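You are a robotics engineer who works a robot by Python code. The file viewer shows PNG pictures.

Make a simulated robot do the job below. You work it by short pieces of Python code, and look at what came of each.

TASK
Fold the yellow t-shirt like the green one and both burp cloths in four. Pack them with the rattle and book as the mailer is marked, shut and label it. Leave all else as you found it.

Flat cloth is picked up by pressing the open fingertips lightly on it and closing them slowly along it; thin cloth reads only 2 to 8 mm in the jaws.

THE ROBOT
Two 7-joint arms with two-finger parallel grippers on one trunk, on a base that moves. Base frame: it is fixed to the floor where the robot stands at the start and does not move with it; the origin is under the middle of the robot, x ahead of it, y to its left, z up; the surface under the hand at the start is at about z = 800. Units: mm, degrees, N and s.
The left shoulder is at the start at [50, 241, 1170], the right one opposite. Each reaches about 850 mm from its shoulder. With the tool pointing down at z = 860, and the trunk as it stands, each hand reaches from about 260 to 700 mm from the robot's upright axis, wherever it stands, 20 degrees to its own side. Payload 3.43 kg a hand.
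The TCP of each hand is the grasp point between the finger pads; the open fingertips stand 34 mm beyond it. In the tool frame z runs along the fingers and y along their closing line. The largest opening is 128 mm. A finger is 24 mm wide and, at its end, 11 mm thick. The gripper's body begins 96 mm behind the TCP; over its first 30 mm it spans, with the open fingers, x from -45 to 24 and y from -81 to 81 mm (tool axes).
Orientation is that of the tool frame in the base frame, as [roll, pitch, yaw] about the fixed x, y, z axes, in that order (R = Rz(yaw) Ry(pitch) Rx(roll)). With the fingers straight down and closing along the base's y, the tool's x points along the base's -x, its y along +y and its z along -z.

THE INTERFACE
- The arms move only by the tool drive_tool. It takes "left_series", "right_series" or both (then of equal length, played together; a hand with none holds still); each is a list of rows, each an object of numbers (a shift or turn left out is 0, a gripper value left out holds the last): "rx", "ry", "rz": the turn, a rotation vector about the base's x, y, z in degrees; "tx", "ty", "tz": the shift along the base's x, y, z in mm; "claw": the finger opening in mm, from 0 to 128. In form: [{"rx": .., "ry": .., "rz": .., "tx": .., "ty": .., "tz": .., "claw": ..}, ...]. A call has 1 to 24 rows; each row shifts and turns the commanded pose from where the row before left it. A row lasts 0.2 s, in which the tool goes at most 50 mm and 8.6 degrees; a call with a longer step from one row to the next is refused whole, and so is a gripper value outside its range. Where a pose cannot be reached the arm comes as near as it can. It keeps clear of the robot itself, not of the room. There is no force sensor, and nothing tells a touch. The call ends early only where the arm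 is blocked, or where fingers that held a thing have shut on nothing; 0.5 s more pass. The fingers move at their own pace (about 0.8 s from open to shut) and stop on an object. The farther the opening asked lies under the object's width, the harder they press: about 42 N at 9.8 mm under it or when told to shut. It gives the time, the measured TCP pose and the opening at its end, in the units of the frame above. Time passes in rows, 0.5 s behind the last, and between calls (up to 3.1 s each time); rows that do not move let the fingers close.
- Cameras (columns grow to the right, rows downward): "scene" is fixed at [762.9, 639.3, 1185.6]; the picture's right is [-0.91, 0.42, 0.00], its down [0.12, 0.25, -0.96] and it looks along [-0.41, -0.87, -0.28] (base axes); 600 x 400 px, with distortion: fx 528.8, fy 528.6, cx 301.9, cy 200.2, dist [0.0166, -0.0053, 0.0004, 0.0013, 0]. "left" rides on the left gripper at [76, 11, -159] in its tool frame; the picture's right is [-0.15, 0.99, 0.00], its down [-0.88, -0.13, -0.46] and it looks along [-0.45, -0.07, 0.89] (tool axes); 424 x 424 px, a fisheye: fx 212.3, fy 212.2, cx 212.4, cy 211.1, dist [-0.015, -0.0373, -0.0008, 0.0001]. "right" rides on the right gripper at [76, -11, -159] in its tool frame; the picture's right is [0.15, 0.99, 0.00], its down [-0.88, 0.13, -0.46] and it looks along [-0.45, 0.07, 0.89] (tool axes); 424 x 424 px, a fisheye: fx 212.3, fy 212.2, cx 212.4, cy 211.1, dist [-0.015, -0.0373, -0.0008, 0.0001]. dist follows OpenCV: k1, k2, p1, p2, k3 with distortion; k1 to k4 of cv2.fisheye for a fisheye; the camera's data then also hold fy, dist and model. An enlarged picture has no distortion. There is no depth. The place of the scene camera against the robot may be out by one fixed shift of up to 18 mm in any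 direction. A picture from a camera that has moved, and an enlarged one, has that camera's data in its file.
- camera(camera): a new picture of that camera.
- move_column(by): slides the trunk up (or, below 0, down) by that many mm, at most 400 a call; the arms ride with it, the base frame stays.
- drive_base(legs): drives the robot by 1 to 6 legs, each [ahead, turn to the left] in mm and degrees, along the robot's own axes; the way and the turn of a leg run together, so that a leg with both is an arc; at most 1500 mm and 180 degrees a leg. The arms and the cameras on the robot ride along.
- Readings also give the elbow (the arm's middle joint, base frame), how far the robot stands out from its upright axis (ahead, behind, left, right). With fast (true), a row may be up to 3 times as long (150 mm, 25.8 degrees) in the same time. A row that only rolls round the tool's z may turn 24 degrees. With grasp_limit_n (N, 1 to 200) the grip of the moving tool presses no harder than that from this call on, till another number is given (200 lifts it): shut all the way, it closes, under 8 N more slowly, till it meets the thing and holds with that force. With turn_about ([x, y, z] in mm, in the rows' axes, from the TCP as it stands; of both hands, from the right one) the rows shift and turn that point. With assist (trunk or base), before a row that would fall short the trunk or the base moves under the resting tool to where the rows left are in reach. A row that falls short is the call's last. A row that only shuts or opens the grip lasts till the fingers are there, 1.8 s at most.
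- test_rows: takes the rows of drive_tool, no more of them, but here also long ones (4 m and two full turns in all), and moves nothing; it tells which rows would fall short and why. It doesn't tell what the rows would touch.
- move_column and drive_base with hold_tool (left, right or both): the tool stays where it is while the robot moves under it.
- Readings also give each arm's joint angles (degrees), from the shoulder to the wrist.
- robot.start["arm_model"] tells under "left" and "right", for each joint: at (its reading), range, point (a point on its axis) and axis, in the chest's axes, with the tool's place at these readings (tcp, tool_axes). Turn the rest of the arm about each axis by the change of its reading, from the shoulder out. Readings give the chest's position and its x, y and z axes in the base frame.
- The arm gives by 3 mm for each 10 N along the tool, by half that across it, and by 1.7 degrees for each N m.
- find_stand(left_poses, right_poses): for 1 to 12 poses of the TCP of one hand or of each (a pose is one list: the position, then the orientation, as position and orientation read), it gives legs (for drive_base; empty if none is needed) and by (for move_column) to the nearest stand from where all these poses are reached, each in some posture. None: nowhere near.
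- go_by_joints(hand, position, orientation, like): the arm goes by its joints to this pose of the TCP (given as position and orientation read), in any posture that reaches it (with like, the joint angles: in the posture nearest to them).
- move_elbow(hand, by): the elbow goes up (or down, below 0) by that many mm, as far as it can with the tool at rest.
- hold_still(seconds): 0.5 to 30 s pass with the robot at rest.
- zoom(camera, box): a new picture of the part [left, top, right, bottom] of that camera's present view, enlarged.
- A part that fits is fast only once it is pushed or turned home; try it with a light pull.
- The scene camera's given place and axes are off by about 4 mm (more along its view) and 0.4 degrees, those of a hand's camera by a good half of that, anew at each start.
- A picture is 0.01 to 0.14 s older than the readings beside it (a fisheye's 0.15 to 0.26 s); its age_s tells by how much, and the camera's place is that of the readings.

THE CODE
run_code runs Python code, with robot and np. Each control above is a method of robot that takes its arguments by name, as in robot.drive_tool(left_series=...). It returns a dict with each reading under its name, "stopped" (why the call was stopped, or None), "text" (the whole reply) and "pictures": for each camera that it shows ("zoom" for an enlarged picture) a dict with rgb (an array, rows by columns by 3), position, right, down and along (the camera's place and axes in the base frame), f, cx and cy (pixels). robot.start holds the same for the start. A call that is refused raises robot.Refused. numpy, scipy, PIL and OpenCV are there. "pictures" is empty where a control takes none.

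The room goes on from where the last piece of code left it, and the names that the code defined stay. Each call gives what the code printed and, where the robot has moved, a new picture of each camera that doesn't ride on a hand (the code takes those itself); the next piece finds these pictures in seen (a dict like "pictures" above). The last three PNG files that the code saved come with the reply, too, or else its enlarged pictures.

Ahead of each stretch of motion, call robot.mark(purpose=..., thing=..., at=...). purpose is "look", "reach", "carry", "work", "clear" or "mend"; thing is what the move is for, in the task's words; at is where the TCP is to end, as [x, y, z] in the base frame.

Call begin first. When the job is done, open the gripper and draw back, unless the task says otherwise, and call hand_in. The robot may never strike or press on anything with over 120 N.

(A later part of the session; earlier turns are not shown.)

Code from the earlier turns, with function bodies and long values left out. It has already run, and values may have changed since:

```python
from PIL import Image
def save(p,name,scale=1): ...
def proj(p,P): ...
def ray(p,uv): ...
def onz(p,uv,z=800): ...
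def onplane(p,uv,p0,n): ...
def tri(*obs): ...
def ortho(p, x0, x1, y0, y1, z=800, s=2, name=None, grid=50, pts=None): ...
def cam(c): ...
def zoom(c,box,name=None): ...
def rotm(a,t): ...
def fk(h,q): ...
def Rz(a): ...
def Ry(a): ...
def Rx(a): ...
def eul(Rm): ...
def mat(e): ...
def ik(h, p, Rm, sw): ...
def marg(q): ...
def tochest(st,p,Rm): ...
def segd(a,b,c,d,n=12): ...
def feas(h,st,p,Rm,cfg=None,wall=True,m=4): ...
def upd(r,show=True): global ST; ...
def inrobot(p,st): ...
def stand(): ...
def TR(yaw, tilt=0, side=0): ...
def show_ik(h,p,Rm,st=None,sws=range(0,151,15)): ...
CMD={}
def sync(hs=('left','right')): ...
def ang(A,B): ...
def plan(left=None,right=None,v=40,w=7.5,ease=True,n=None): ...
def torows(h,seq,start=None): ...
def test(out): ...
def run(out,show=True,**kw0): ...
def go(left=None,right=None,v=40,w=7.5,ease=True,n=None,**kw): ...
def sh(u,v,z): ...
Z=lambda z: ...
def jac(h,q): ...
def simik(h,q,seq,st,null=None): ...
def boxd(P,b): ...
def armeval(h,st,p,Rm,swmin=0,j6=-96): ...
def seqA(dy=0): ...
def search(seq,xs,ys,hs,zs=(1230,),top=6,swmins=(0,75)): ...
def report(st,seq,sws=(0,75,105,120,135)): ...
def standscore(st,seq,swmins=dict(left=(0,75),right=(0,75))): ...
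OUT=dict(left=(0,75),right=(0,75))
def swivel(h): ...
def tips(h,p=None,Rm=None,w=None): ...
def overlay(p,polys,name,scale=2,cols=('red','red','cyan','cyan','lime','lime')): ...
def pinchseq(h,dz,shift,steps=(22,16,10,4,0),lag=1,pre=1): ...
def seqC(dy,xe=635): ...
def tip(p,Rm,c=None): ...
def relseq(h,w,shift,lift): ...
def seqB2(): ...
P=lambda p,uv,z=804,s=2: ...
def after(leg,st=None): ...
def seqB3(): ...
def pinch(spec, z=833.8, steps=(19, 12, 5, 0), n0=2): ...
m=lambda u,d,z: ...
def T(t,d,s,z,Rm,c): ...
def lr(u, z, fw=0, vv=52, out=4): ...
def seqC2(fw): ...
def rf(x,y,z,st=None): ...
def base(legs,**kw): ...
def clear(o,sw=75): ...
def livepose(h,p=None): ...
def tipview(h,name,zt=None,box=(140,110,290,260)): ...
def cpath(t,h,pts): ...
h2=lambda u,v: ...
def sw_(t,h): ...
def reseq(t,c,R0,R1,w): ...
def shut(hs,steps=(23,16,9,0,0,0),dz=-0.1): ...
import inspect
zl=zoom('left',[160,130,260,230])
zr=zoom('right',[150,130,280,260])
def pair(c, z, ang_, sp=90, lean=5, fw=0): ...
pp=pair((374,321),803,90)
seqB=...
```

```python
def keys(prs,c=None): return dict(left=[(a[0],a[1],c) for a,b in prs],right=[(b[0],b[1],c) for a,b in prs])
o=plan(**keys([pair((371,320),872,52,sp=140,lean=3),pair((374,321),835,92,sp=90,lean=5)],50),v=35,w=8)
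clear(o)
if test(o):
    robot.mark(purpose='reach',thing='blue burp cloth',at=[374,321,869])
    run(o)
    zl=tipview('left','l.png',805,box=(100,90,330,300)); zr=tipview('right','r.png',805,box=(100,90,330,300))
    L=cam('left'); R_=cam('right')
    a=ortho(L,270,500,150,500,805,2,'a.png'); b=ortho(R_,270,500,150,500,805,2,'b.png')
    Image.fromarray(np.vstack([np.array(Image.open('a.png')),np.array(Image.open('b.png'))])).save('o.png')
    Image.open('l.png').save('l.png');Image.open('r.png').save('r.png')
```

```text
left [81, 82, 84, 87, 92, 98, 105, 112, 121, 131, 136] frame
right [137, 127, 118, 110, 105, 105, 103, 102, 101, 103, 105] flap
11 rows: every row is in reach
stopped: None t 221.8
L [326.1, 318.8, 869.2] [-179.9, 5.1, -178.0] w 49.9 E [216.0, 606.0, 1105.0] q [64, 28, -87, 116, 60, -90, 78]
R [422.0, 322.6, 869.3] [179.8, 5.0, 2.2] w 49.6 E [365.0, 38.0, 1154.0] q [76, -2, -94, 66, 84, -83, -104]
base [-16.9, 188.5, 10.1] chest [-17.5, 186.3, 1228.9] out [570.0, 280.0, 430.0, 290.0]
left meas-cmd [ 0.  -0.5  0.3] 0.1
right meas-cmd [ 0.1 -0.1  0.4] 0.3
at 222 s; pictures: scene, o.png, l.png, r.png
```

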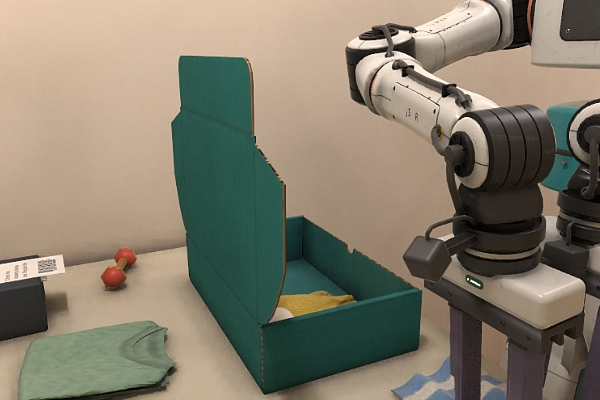

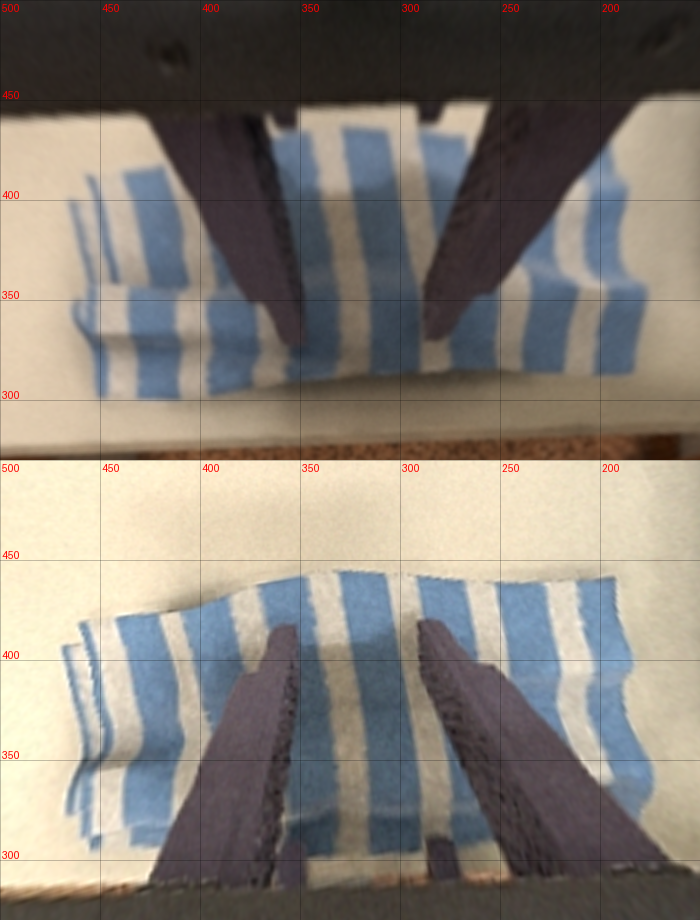

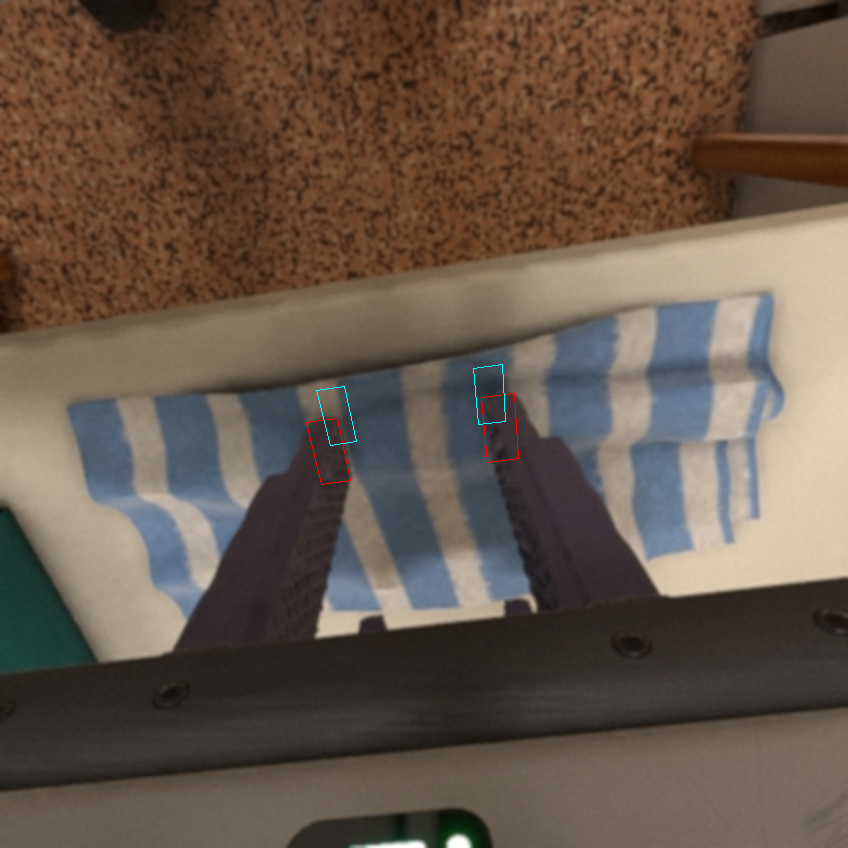

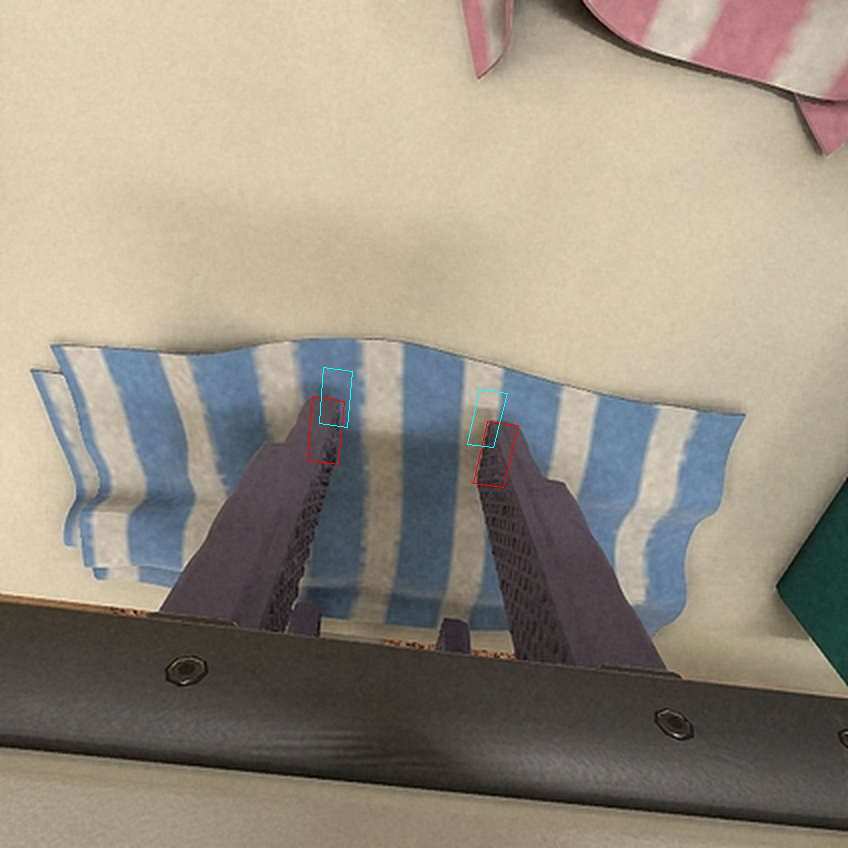

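```python
def pairrows(seq): 
    o={'left':[],'right':[]}
    for (a,b),c in seq: o['left'].append((a[0],a[1],c));o['right'].append((b[0],b[1],c))
    return o
C=(375,322)
seq=[(pair(C,818,92,89,4),50),(pair(C,804,92,88,3.5),50)]+[(pair(C,z,92,88,3.5),c) for z,c in[(799.6,50),(799.5,41),(799.4,32),(799.5,23),(799.6,14),(799.7,6),(799.8,0),(799.9,0),(800.5,0)]]
o=pairrows(seq)
if test(o):
    robot.mark(purpose='reach',thing='blue burp cloth',at=[375,322,834])
    run(o)
    zl=tipview('left','l.png',None,box=(100,90,330,300)); zr=tipview('right','r.png',None,box=(100,90,330,300))
```

```text
11 rows: every row is in reach
stopped: None t 230.7
L [329.2, 319.3, 836.5] [-180.0, 3.6, -177.9] w 7.4 E [211.0, 601.0, 1091.0] q [61, 28, -88, 111, 58, -87, 75]
R [421.1, 324.1, 836.5] [-179.6, 3.7, 2.1] w 9.0 E [359.0, 40.0, 1136.0] q [73, -2, -96, 64, 80, -79, -104]
base [-16.9, 188.5, 10.1] chest [-18.1, 186.1, 1228.9] out [570.0, 280.0, 420.0, 290.0]
left meas-cmd [ 0.2 -1.1  2.1] 0.1
right meas-cmd [0.1 0.5 2.1] 0.5
at 231 s; pictures: scene, l.png, r.png
```

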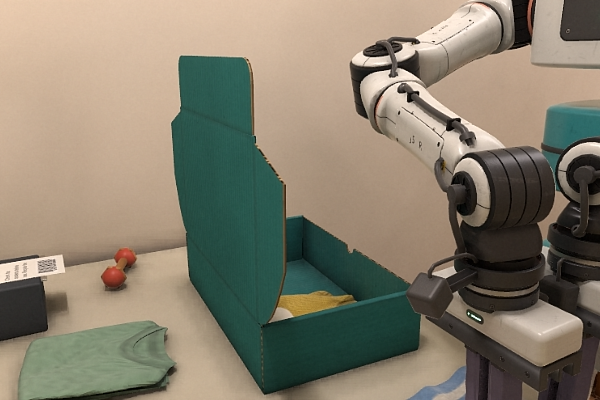

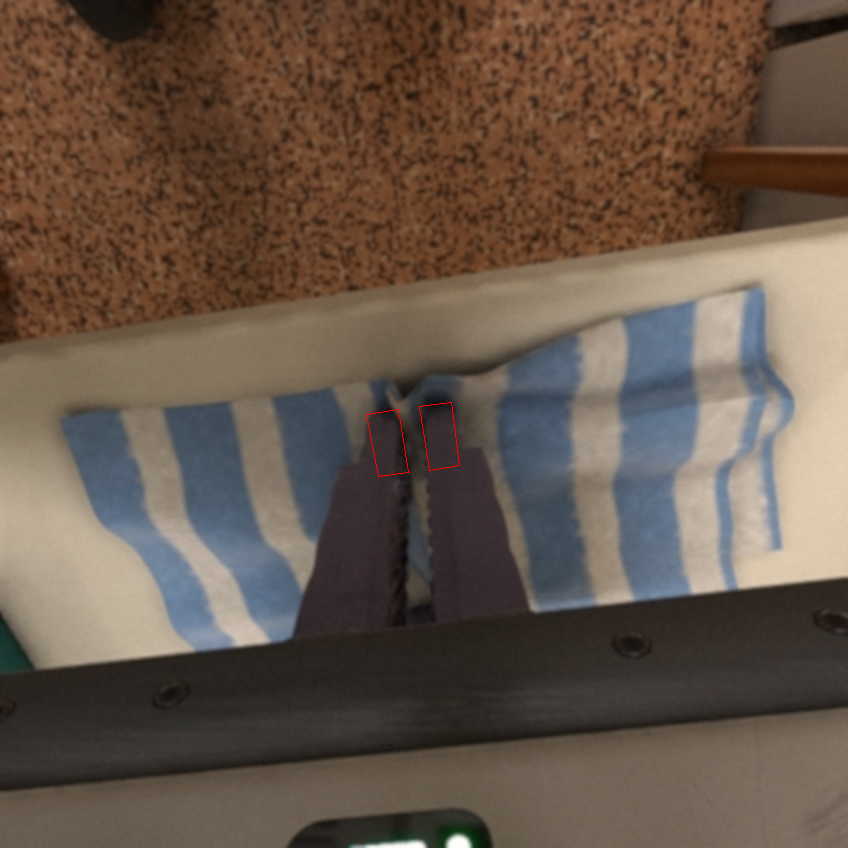

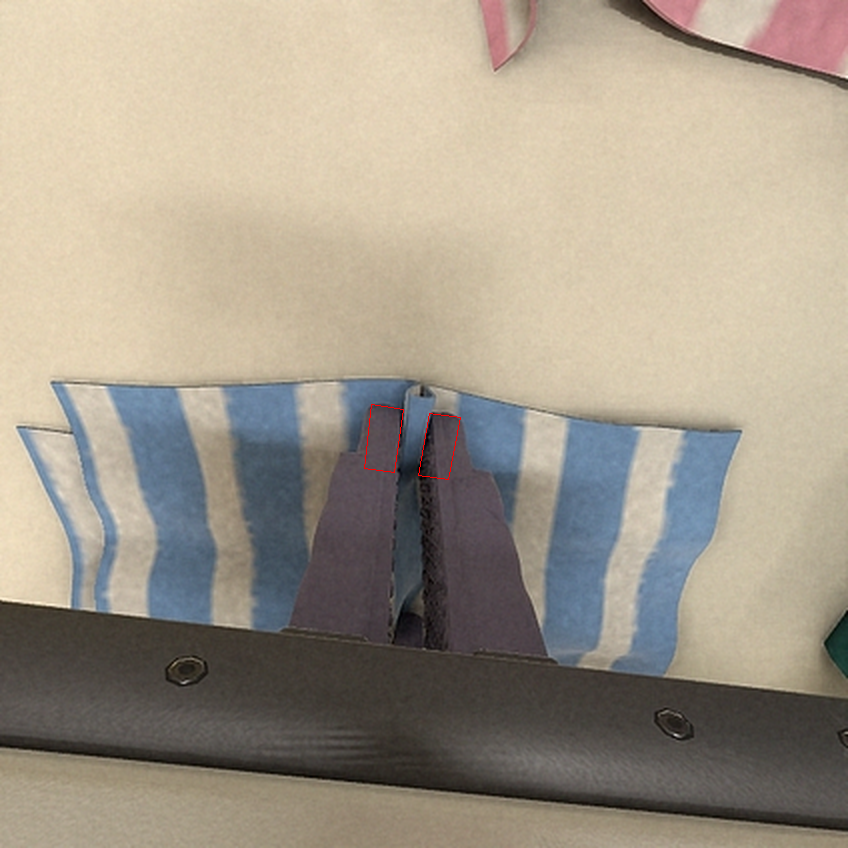

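```python
o=plan(**keys([pair((376,321),850,92,89,3.5),pair((380,312),925,86,91,3.5),pair((400,235),1010,44,92,3.5)],0),v=[25,35,40],w=8)
clear(o)
if test(o):
    robot.mark(purpose='work',thing='blue burp cloth',at=[400,235,1044])
    run(o)
S=cam('scene')
save(zoom('scene',[300,150,600,400]),'s.png',1.5)
zl=tipview('left','l.png',None,box=(150,110,280,240)); zr=tipview('right','r.png',None,box=(150,110,280,240))
```

```text
left [139, 138, 138, 137, 140, 141, 148, 156, 167, 180, 187] frame
right [108, 109, 114, 121, 115, 112, 112, 113, 116, 117, 118] flap
11 rows: every row is in reach
stopped: None t 233.4
L [366.6, 269.3, 1044.7] [-180.0, 3.6, 134.0] w 2.9 E [272.0, 561.0, 1213.0] q [86, 18, -76, 106, 88, -100, 31]
R [433.0, 200.8, 1044.8] [180.0, 3.5, -45.7] w 8.6 E [379.0, -101.0, 1238.0] q [92, 25, -83, 96, 95, -96, -53]
base [-16.9, 188.5, 10.1] chest [-17.5, 186.5, 1227.1] out [530.0, 280.0, 380.0, 410.0]
left meas-cmd [-0.  -0.3  0.8] 0.1
right meas-cmd [-0.4  0.4  0.9] 0.3
at 235 s; pictures: scene, s.png, l.png, r.png
```

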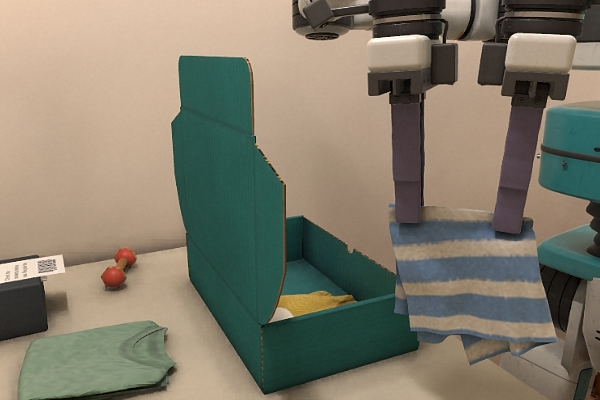

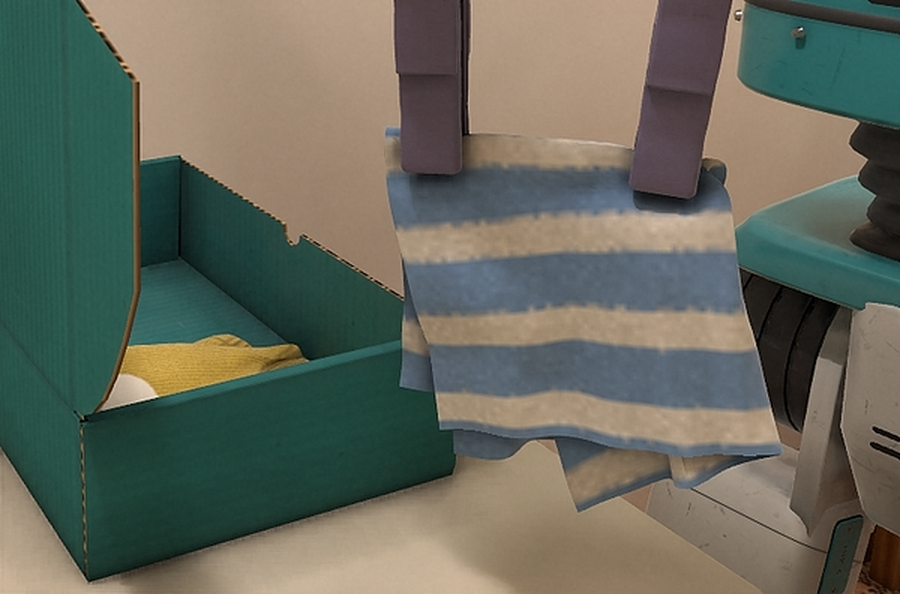

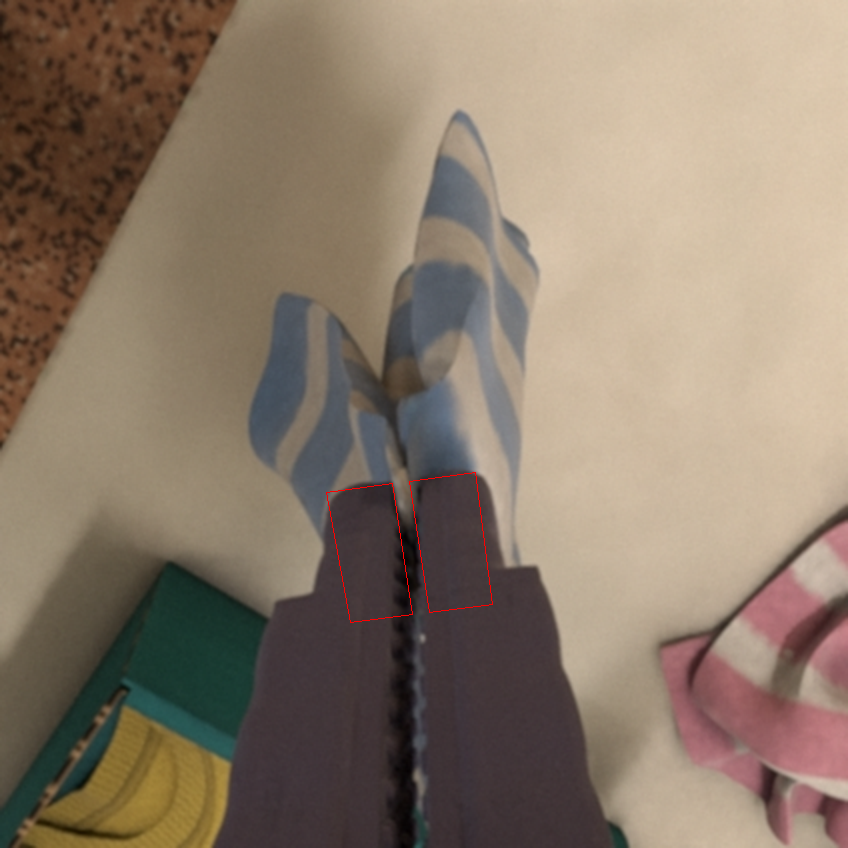

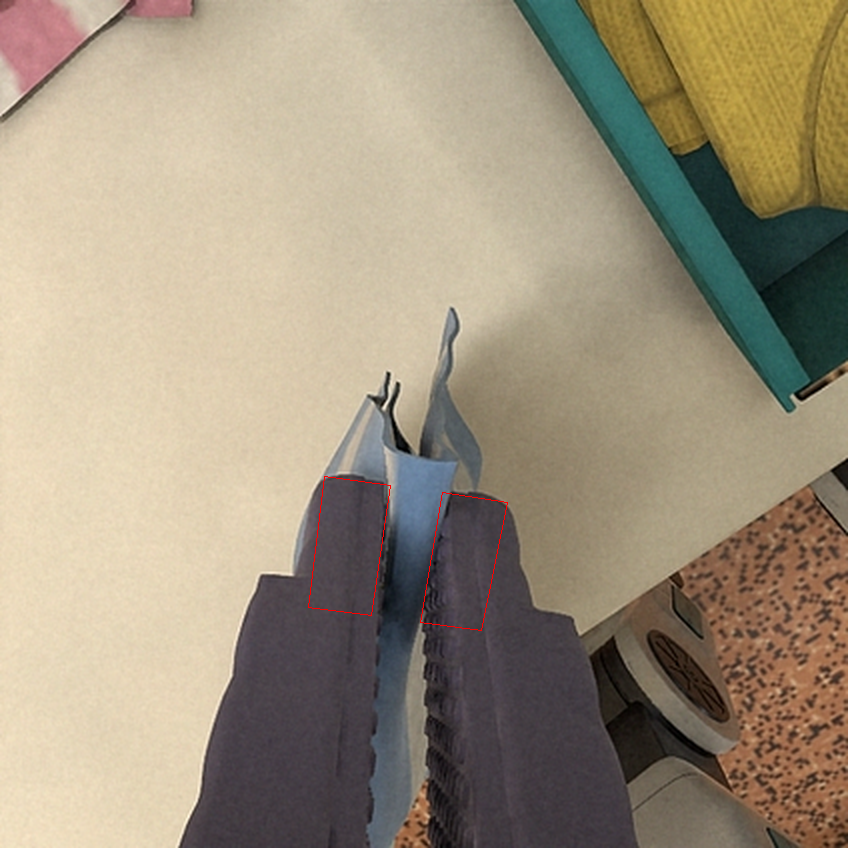

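```python
zs=zoom('scene',[300,150,600,400]); save(zs,'s.png',1.5)
n=Rz(44)@np.array([1,0,0])
for uv in[(578,512),(780,455),(400,386),(440,422),(490,458),(688,488)]:
    print(uv,np.round(onplane(zs,(uv[0]/1.5,uv[1]/1.5),np.array([400,235,1000.]),n),0))
```

```text
(578, 512) [380. 256. 849.]
(780, 455) [325. 313. 896.]
(400, 386) [439. 194. 897.]
(440, 422) [425. 209. 882.]
(490, 458) [409. 226. 868.]
(688, 488) [349. 288. 872.]
at 235 s; pictures: s.png
```

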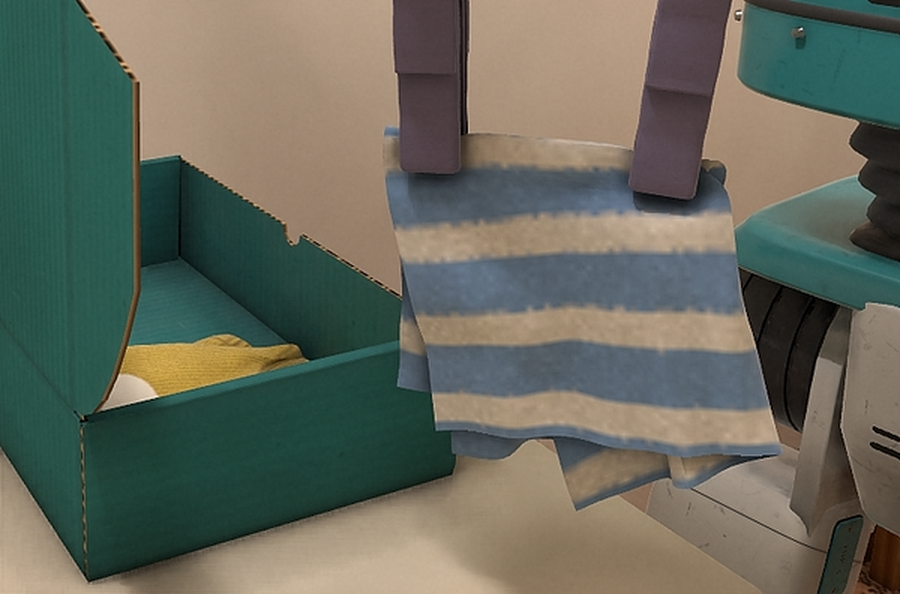

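```python
a=zoom('scene',[375,185,475,255]); b=zoom('scene',[400,300,560,380]); c=zoom('right',[185,145,245,205])
save(a,'a.png',1.5);save(b,'b.png',1.5);save(c,'c.png',2)
```

```text
at 235 s; pictures: a.png, b.png, c.png
```

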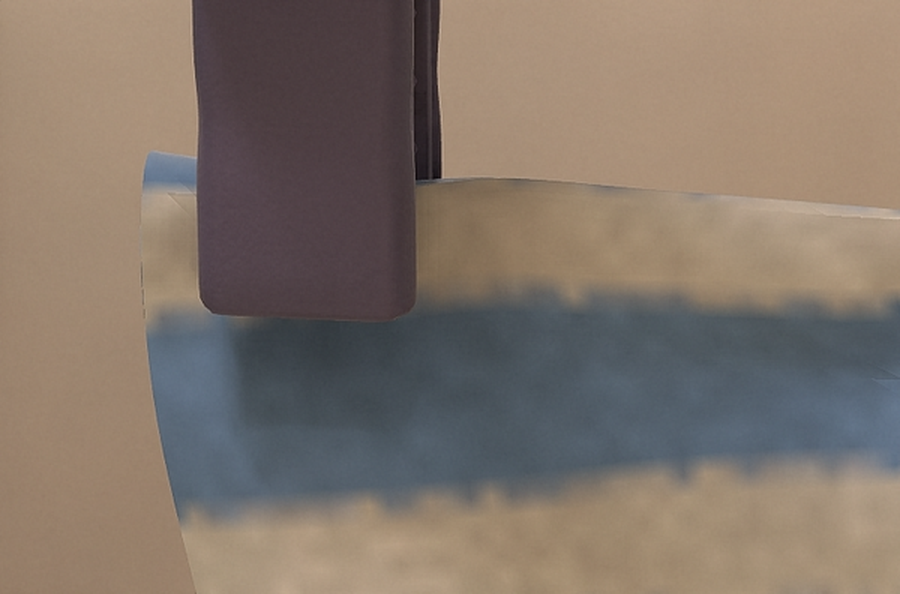

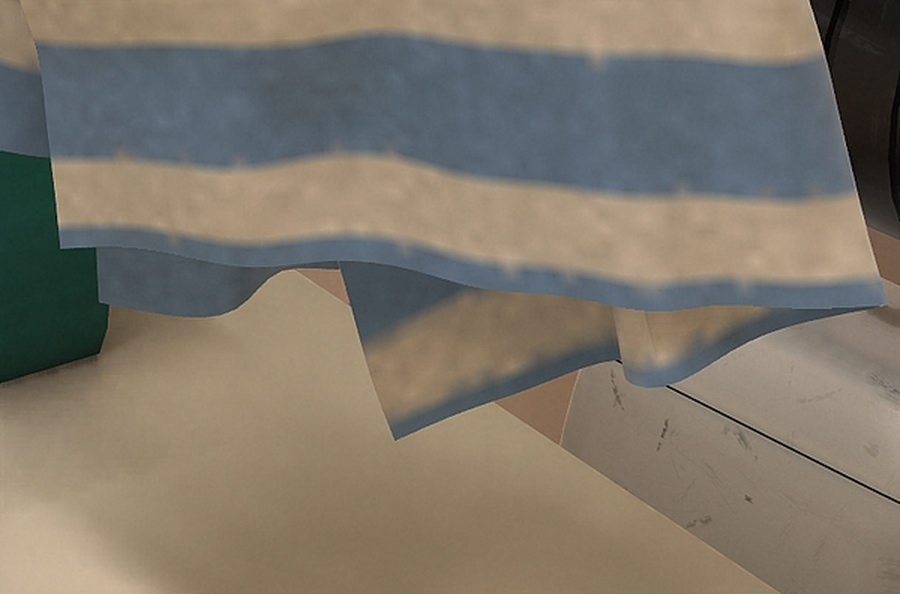

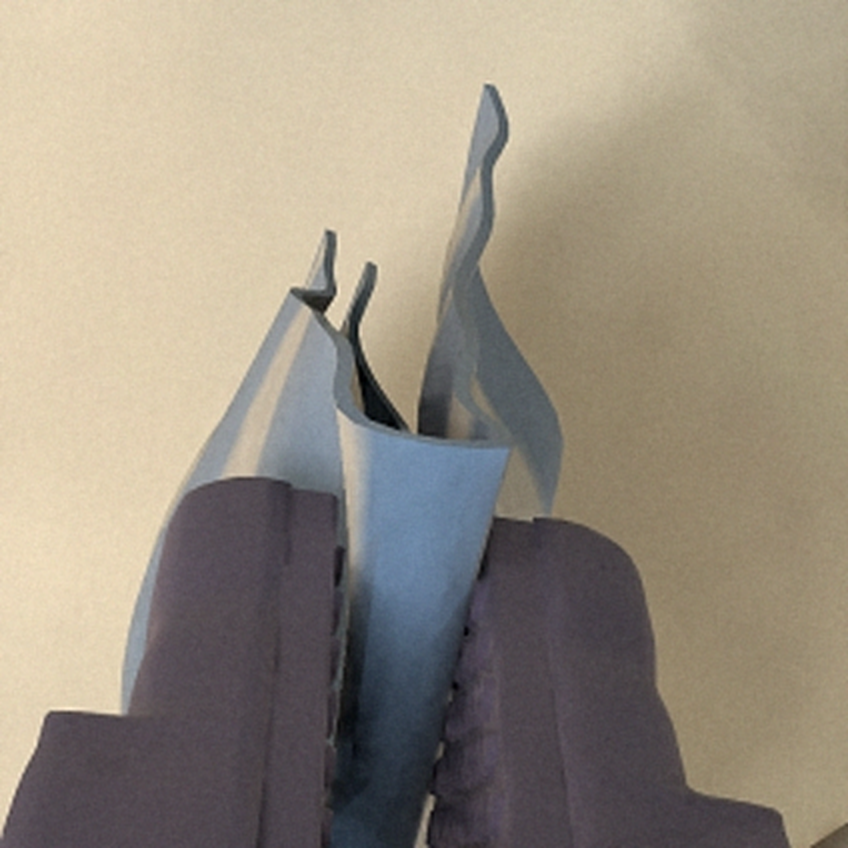

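```python
prs=[pair((394,345),985,80,92,3.5),pair((390,362),955,90,92,3.5),pair((390,335),925,90,92,3.5,3),pair((390,290),885,90,92,3.5,7),pair((390,248),846,90,92,3.5,12),pair((390,218),820,90,92,3.5,15)]
o=plan(**keys(prs,0),v=[38,20,24,26,26,22],w=8)
clear(o)
if test(o):
    robot.mark(purpose='mend',thing='blue burp cloth',at=[390,210,853])
    run(o)
    zl=tipview('left','l.png',None,box=(100,90,370,320)); zr=tipview('right','r.png',None,box=(60,90,330,320))
```

```text
left [173, 150, 131, 117, 108, 103, 100, 115, 140, 165, 192, 201, 197, 194, 193, 193] frame
right [118, 120, 121, 122, 127, 133, 136, 124, 114, 105, 98, 84, 76, 71, 68, 68] flap
16 rows: every row is in reach
stopped: None t 238.3
L [342.6, 209.0, 853.1] [164.9, 3.3, 179.1] w 2.9 E [279.0, 442.0, 1117.0] q [69, -4, -97, 88, 64, -99, 84]
R [438.0, 209.6, 853.3] [-165.2, 3.5, 1.1] w 8.6 E [358.0, -130.0, 1137.0] q [71, 30, -91, 93, 81, -67, -108]
base [-16.9, 188.5, 10.1] chest [-17.6, 186.5, 1228.3] out [560.0, 280.0, 300.0, 440.0]
left meas-cmd [ 0.7 -0.2  0.3] 0.1
right meas-cmd [-0.1  0.4  0.5] 0.3
at 238 s; pictures: scene, l.png, r.png
```

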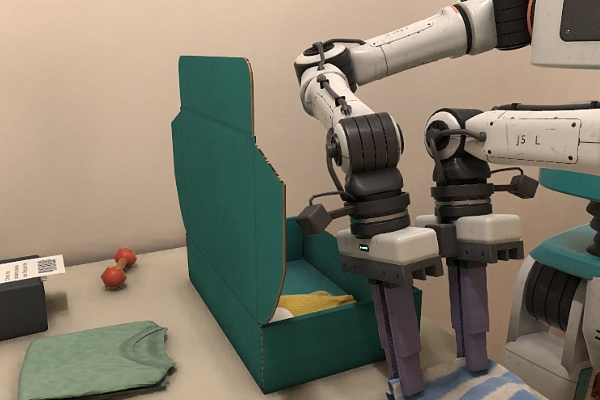

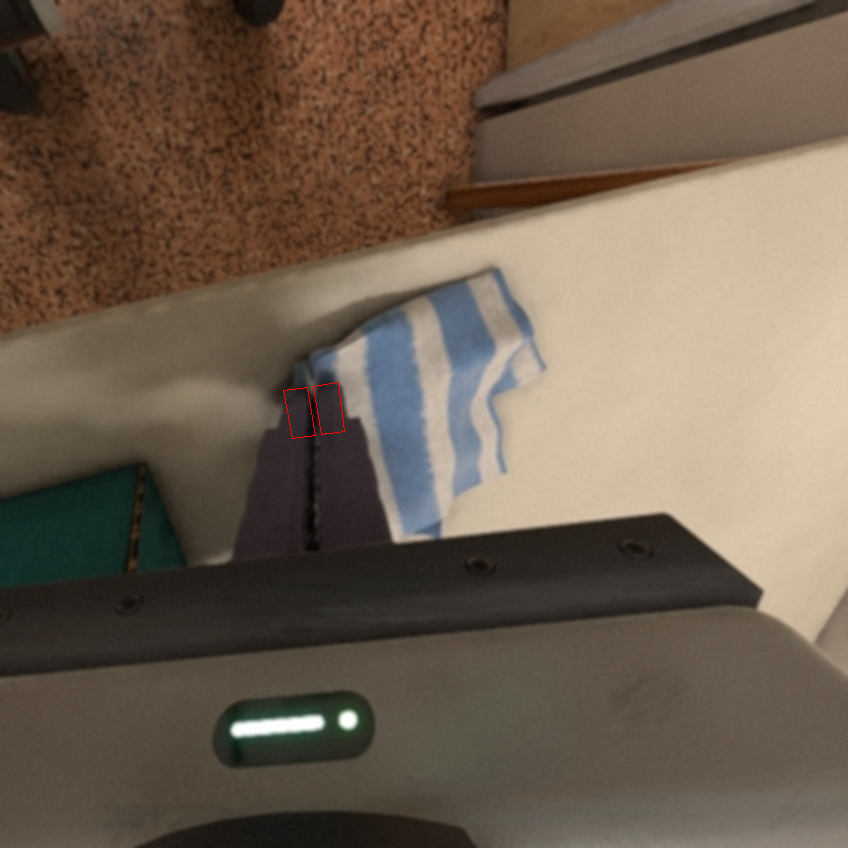

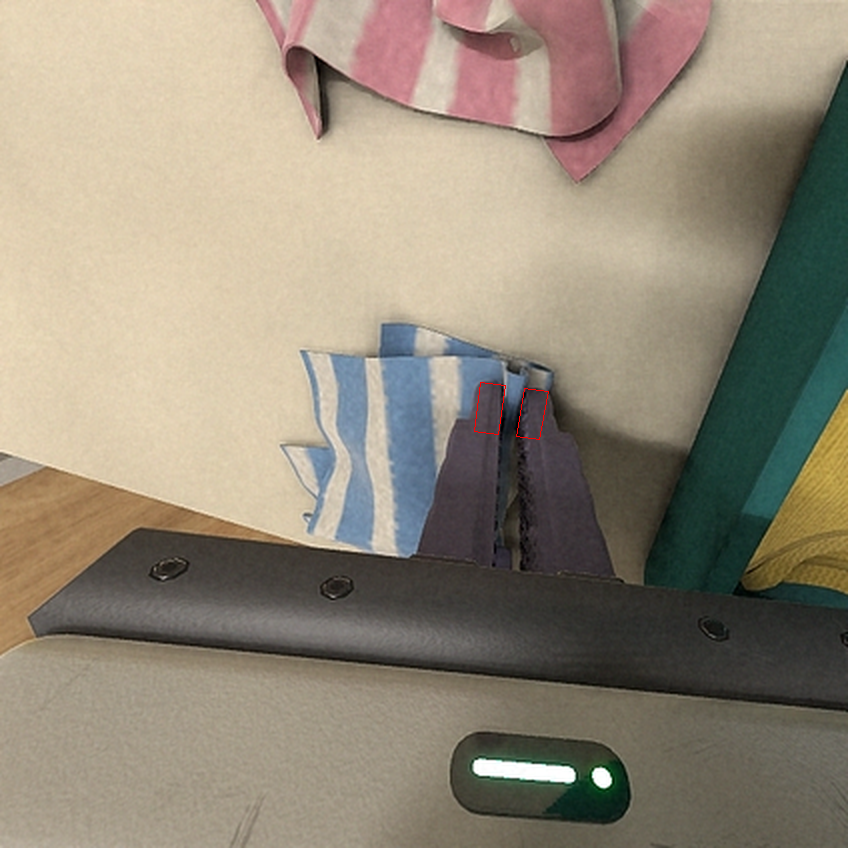

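```python
print('C1',tri((zl,h2(507,472)),(zr,h2(302,350))))
print('C2',tri((zl,h2(547,370)),(zr,h2(281,446))))
print('hump',tri((zl,h2(493,398)),(zr,h2(332,462))))
print('C4',P(zr,(382,324),802),'F1',P(zl,(498,268),805))
a=zoom('left',[205,150,285,250]); b=zoom('right',[135,165,235,265])
save(a,'l.png',2);save(b,'r.png',2)
```

```text
C1 (array([430. , 341.5, 799.2]), array([0.3, 0.3]))
C2 (array([364.6, 360.5, 801.4]), array([0.4, 0.4]))
hump (array([369.2, 320.8, 808.4]), array([0.1, 0.1]))
C4 [455.4 292.9 802. ] F1 [302.3 321.4 805. ]
at 238 s; pictures: l.png, r.png
```

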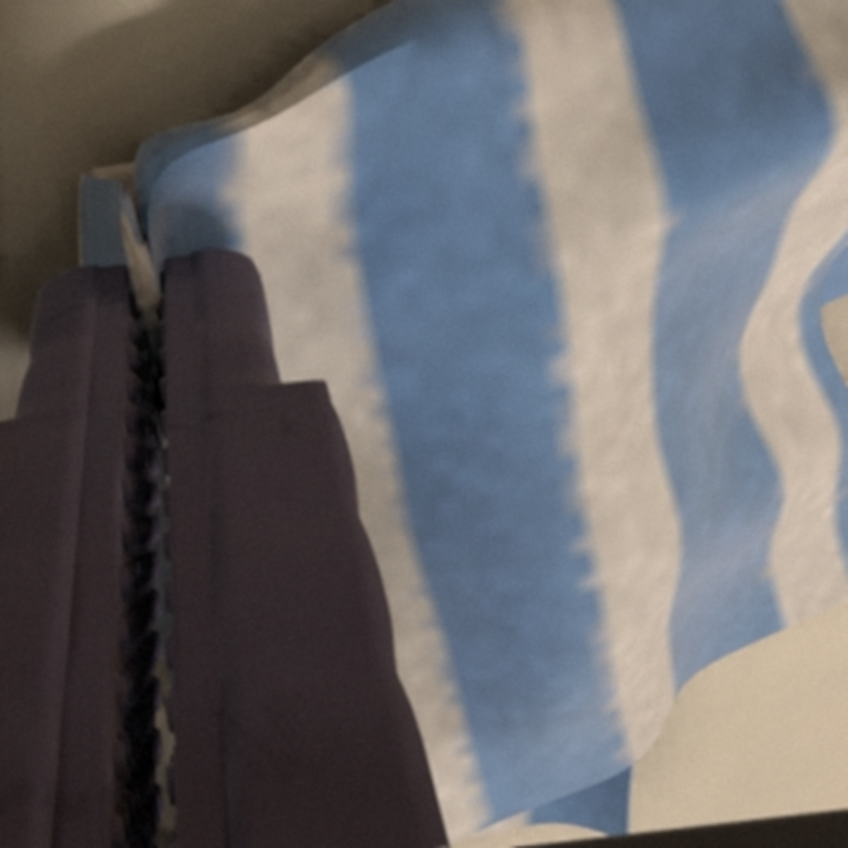

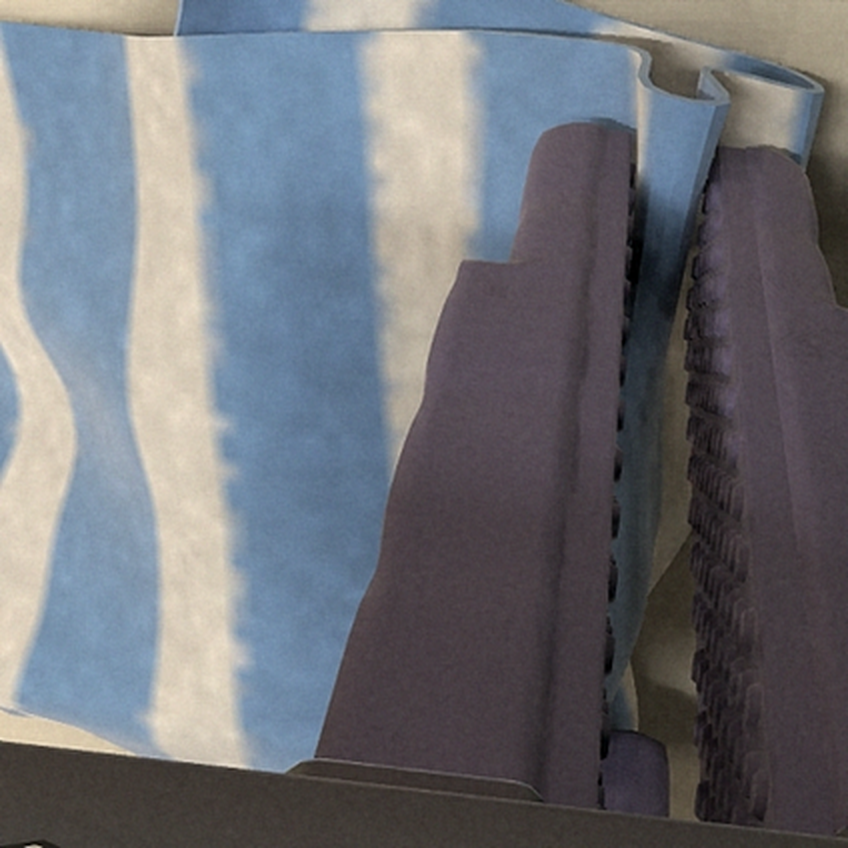

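```python
robot.mark(purpose='mend',thing='blue burp cloth',at=[398,320,866])
p,Rm,c=CMD['left']
run({'left':[(p+Z(1),Rm,14),(p+Z(3),Rm,28)]},show=False)
o=plan(left=[tip((343,222,860),Rz(90)@Ry(-10)@TR(-90,3.5),40),tip((352,295,872),TR(-22,2),44),tip((385,322,855),TR(-65),44),tip((398,320,832),TR(-82),44)],v=32,w=8.3)
clear(o)
if test(o):
    run(o)
    zl=tipview('left','l.png',803,box=(140,110,290,260)); zr=tipview('right','r.png',None,box=(60,90,330,320))
```

```text
left [195, 199, 198, 188, 163, 158, 155, 155, 156, 159, 161, 153, 149] flap
13 rows: every row is in reach
stopped: None t 241.9
L [398.0, 320.1, 865.9] [-179.7, 0.0, 97.7] w 44.2 E [252.0, 578.0, 1149.0] q [75, 22, -94, 95, 75, -82, -18]
R [438.4, 209.7, 853.6] [-165.2, 3.5, 1.1] w 8.6 E [358.0, -130.0, 1137.0] q [71, 30, -91, 93, 81, -67, -108]
base [-16.9, 188.5, 10.1] chest [-17.5, 186.3, 1227.6] out [560.0, 280.0, 400.0, 440.0]
left meas-cmd [ 0.   0.1 -0.1] 0.4
at 242 s; pictures: scene, l.png, r.png
```

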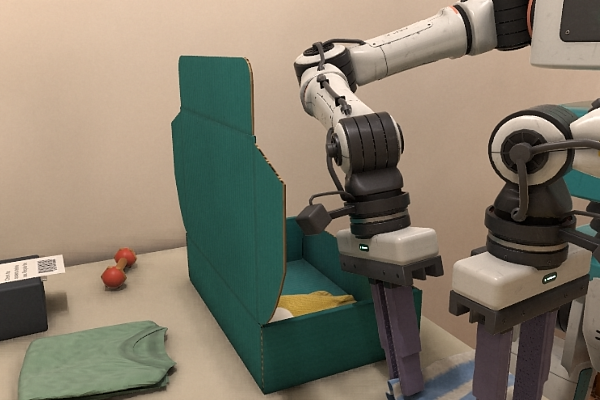

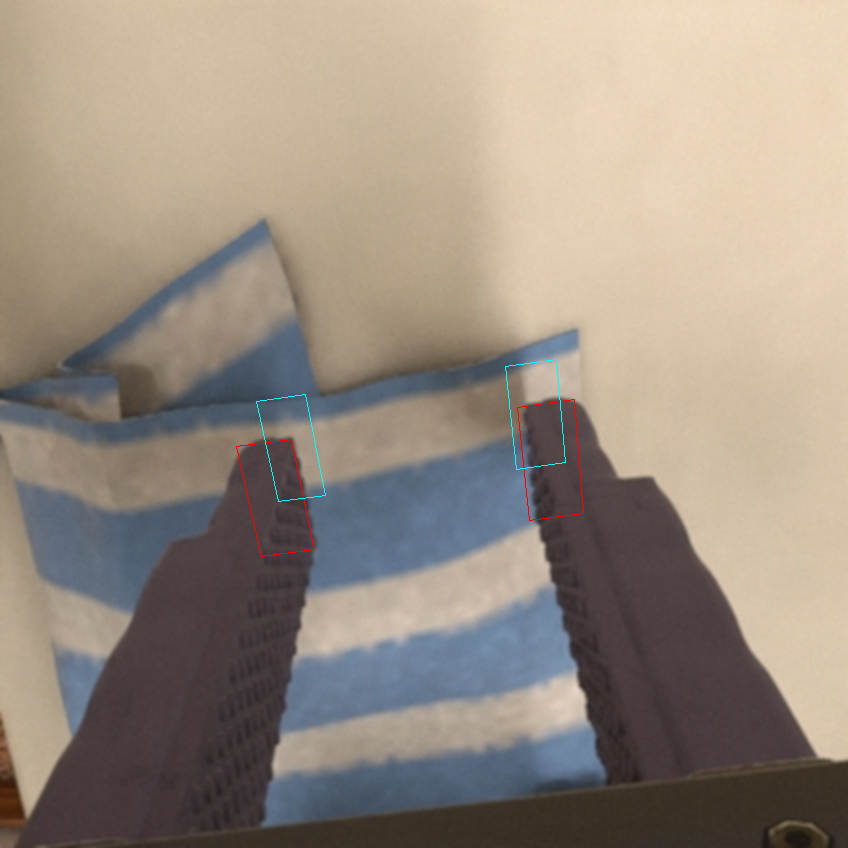

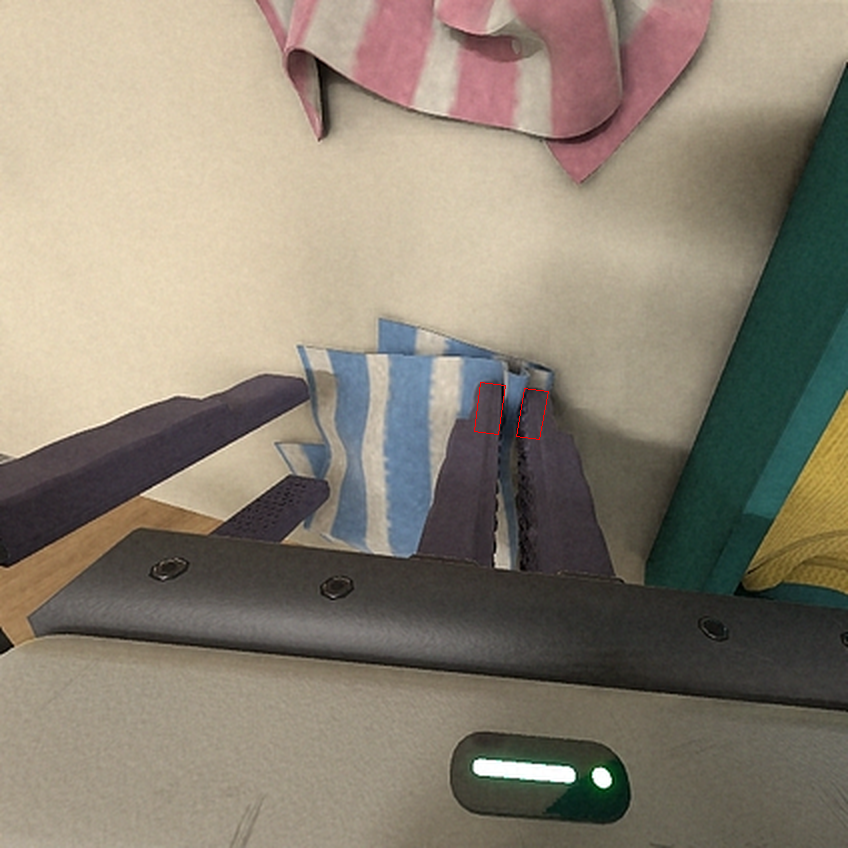

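```python
Rm=TR(-82,0,-1.2); e1=np.array([-0.99,-0.14,0]); c0=np.array([400,318.5,0.])
seq=[(0,812,44),(0,802,44),(0,799.9,44),(2,799.8,36),(6,799.8,27),(10,799.8,18),(14,799.8,9),(17,799.8,0),(18,799.9,0),(18,800.1,0),(18,800.5,0)]
run({'left':[tip(c0+e1*s+Z(z),Rm,c) for s,z,c in seq]})
zl=tipview('left','l.png',None,box=(140,110,290,260)); zr=tipview('right','r.png',None,box=(120,140,270,290))
```

```text
stopped: None t 244.2
L [385.8, 314.8, 838.5] [-179.2, 0.5, 97.8] w 5.8 E [249.0, 576.0, 1136.0] q [72, 22, -96, 94, 73, -79, -17]
R [437.8, 210.1, 853.5] [-165.1, 3.6, 1.2] w 9.0 E [358.0, -130.0, 1137.0] q [71, 30, -91, 93, 81, -67, -108]
base [-16.9, 188.5, 10.1] chest [-17.8, 186.2, 1228.4] out [560.0, 280.0, 400.0, 440.0]
left meas-cmd [ 2.9 -1.3  4. ] 0.7
at 244 s; pictures: scene, l.png, r.png
```

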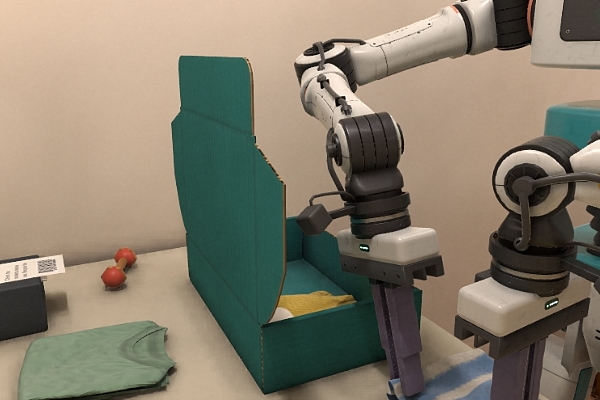

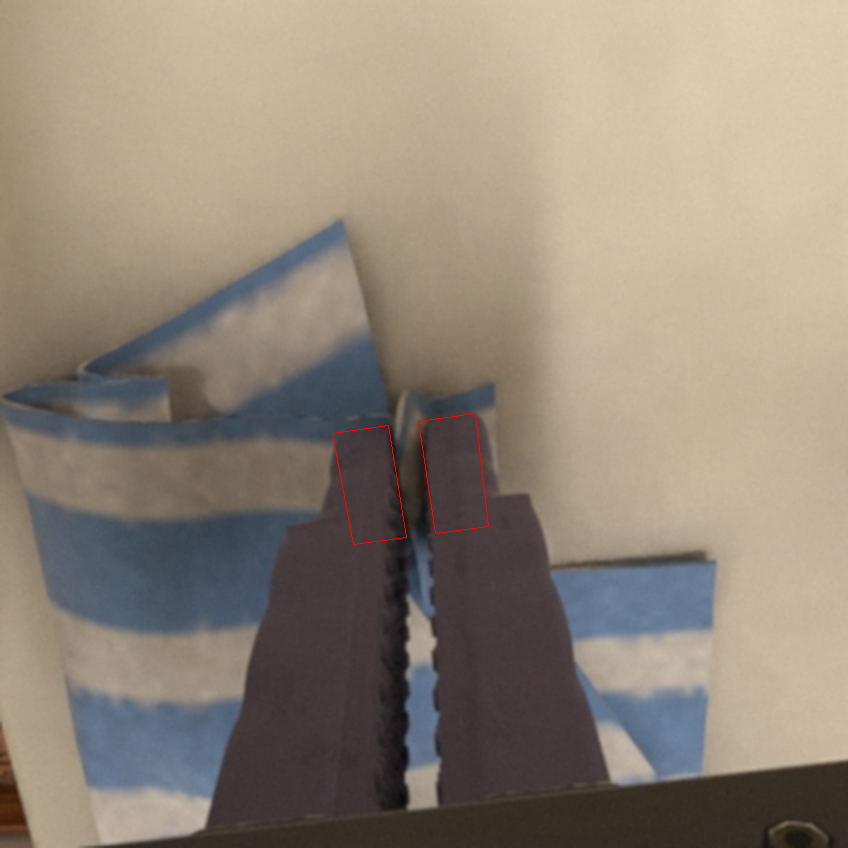

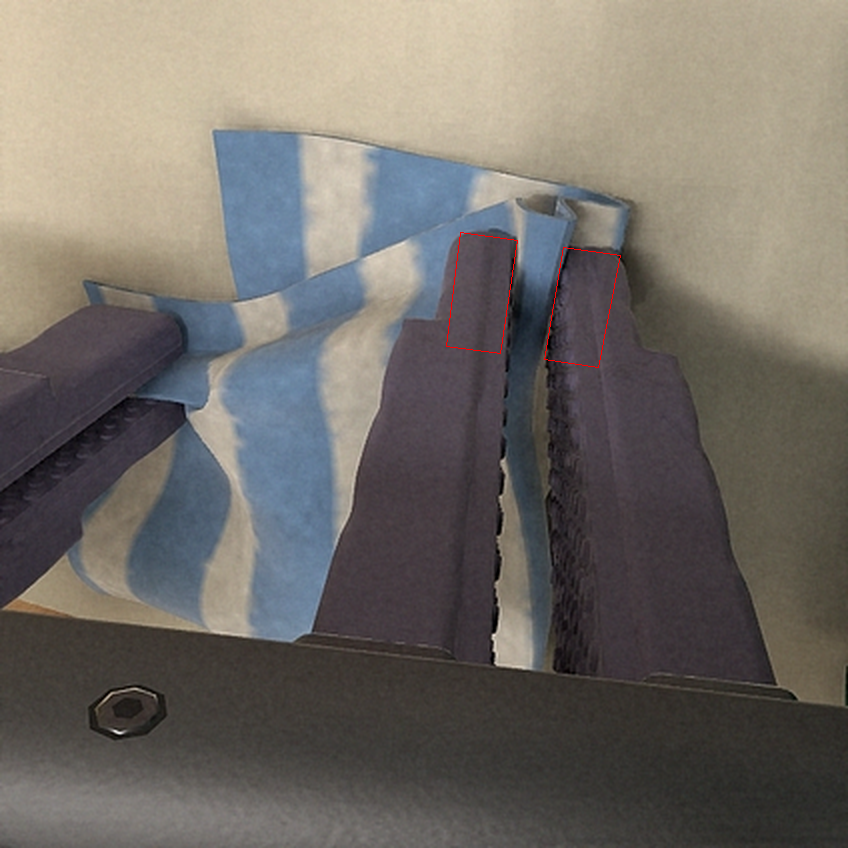

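```python
ds=[(0,2,60),(0,8,152),(4,38,138),(18,85,75),(28,130,14)]
pl,Rl,_=CMD['left'];pr,Rr,_=CMD['right']
o=plan(left=[(pl+np.array(d)+np.array([3,0,15*min(1,d[2]/100)]),TR(-82),0) for d in ds],right=[(pr+np.array(d),Rr,0) for d in ds],v=[35,35,22,26,26])
clear(o)
if test(o):
    robot.mark(purpose='mend',thing='blue burp cloth',at=[466,340,867])
    run(o)
    L=cam('left'); R_=cam('right'); save(L,'l.png',2); save(R_,'r.png',2); save(zoom('scene',[300,230,600,400]),'s.png',1.5)
```

```text
left [155, 161, 162, 159, 156, 147, 130, 120, 114, 112, 107, 103, 101, 100] frame
right [69, 71, 71, 73, 81, 81, 79, 78, 75, 75, 68, 60, 57, 57] flap
14 rows: every row is in reach
stopped: None t 247.5
L [414.1, 445.4, 851.3] [179.9, 0.1, 97.8] w 3.5 E [201.0, 648.0, 1154.0] q [73, 38, -92, 93, 76, -78, -35]
R [465.8, 340.0, 868.2] [-164.9, 3.7, 1.1] w 9.0 E [368.0, 4.0, 1139.0] q [73, 5, -89, 65, 84, -70, -112]
base [-16.9, 188.5, 10.1] chest [-17.5, 186.2, 1228.5] out [610.0, 280.0, 480.0, 310.0]
left meas-cmd [ 0.2 -0.7  0.7] 0.2
right meas-cmd [-0.3  0.8  1.4] 0.4
at 248 s; pictures: scene, l.png, r.png, s.png
```

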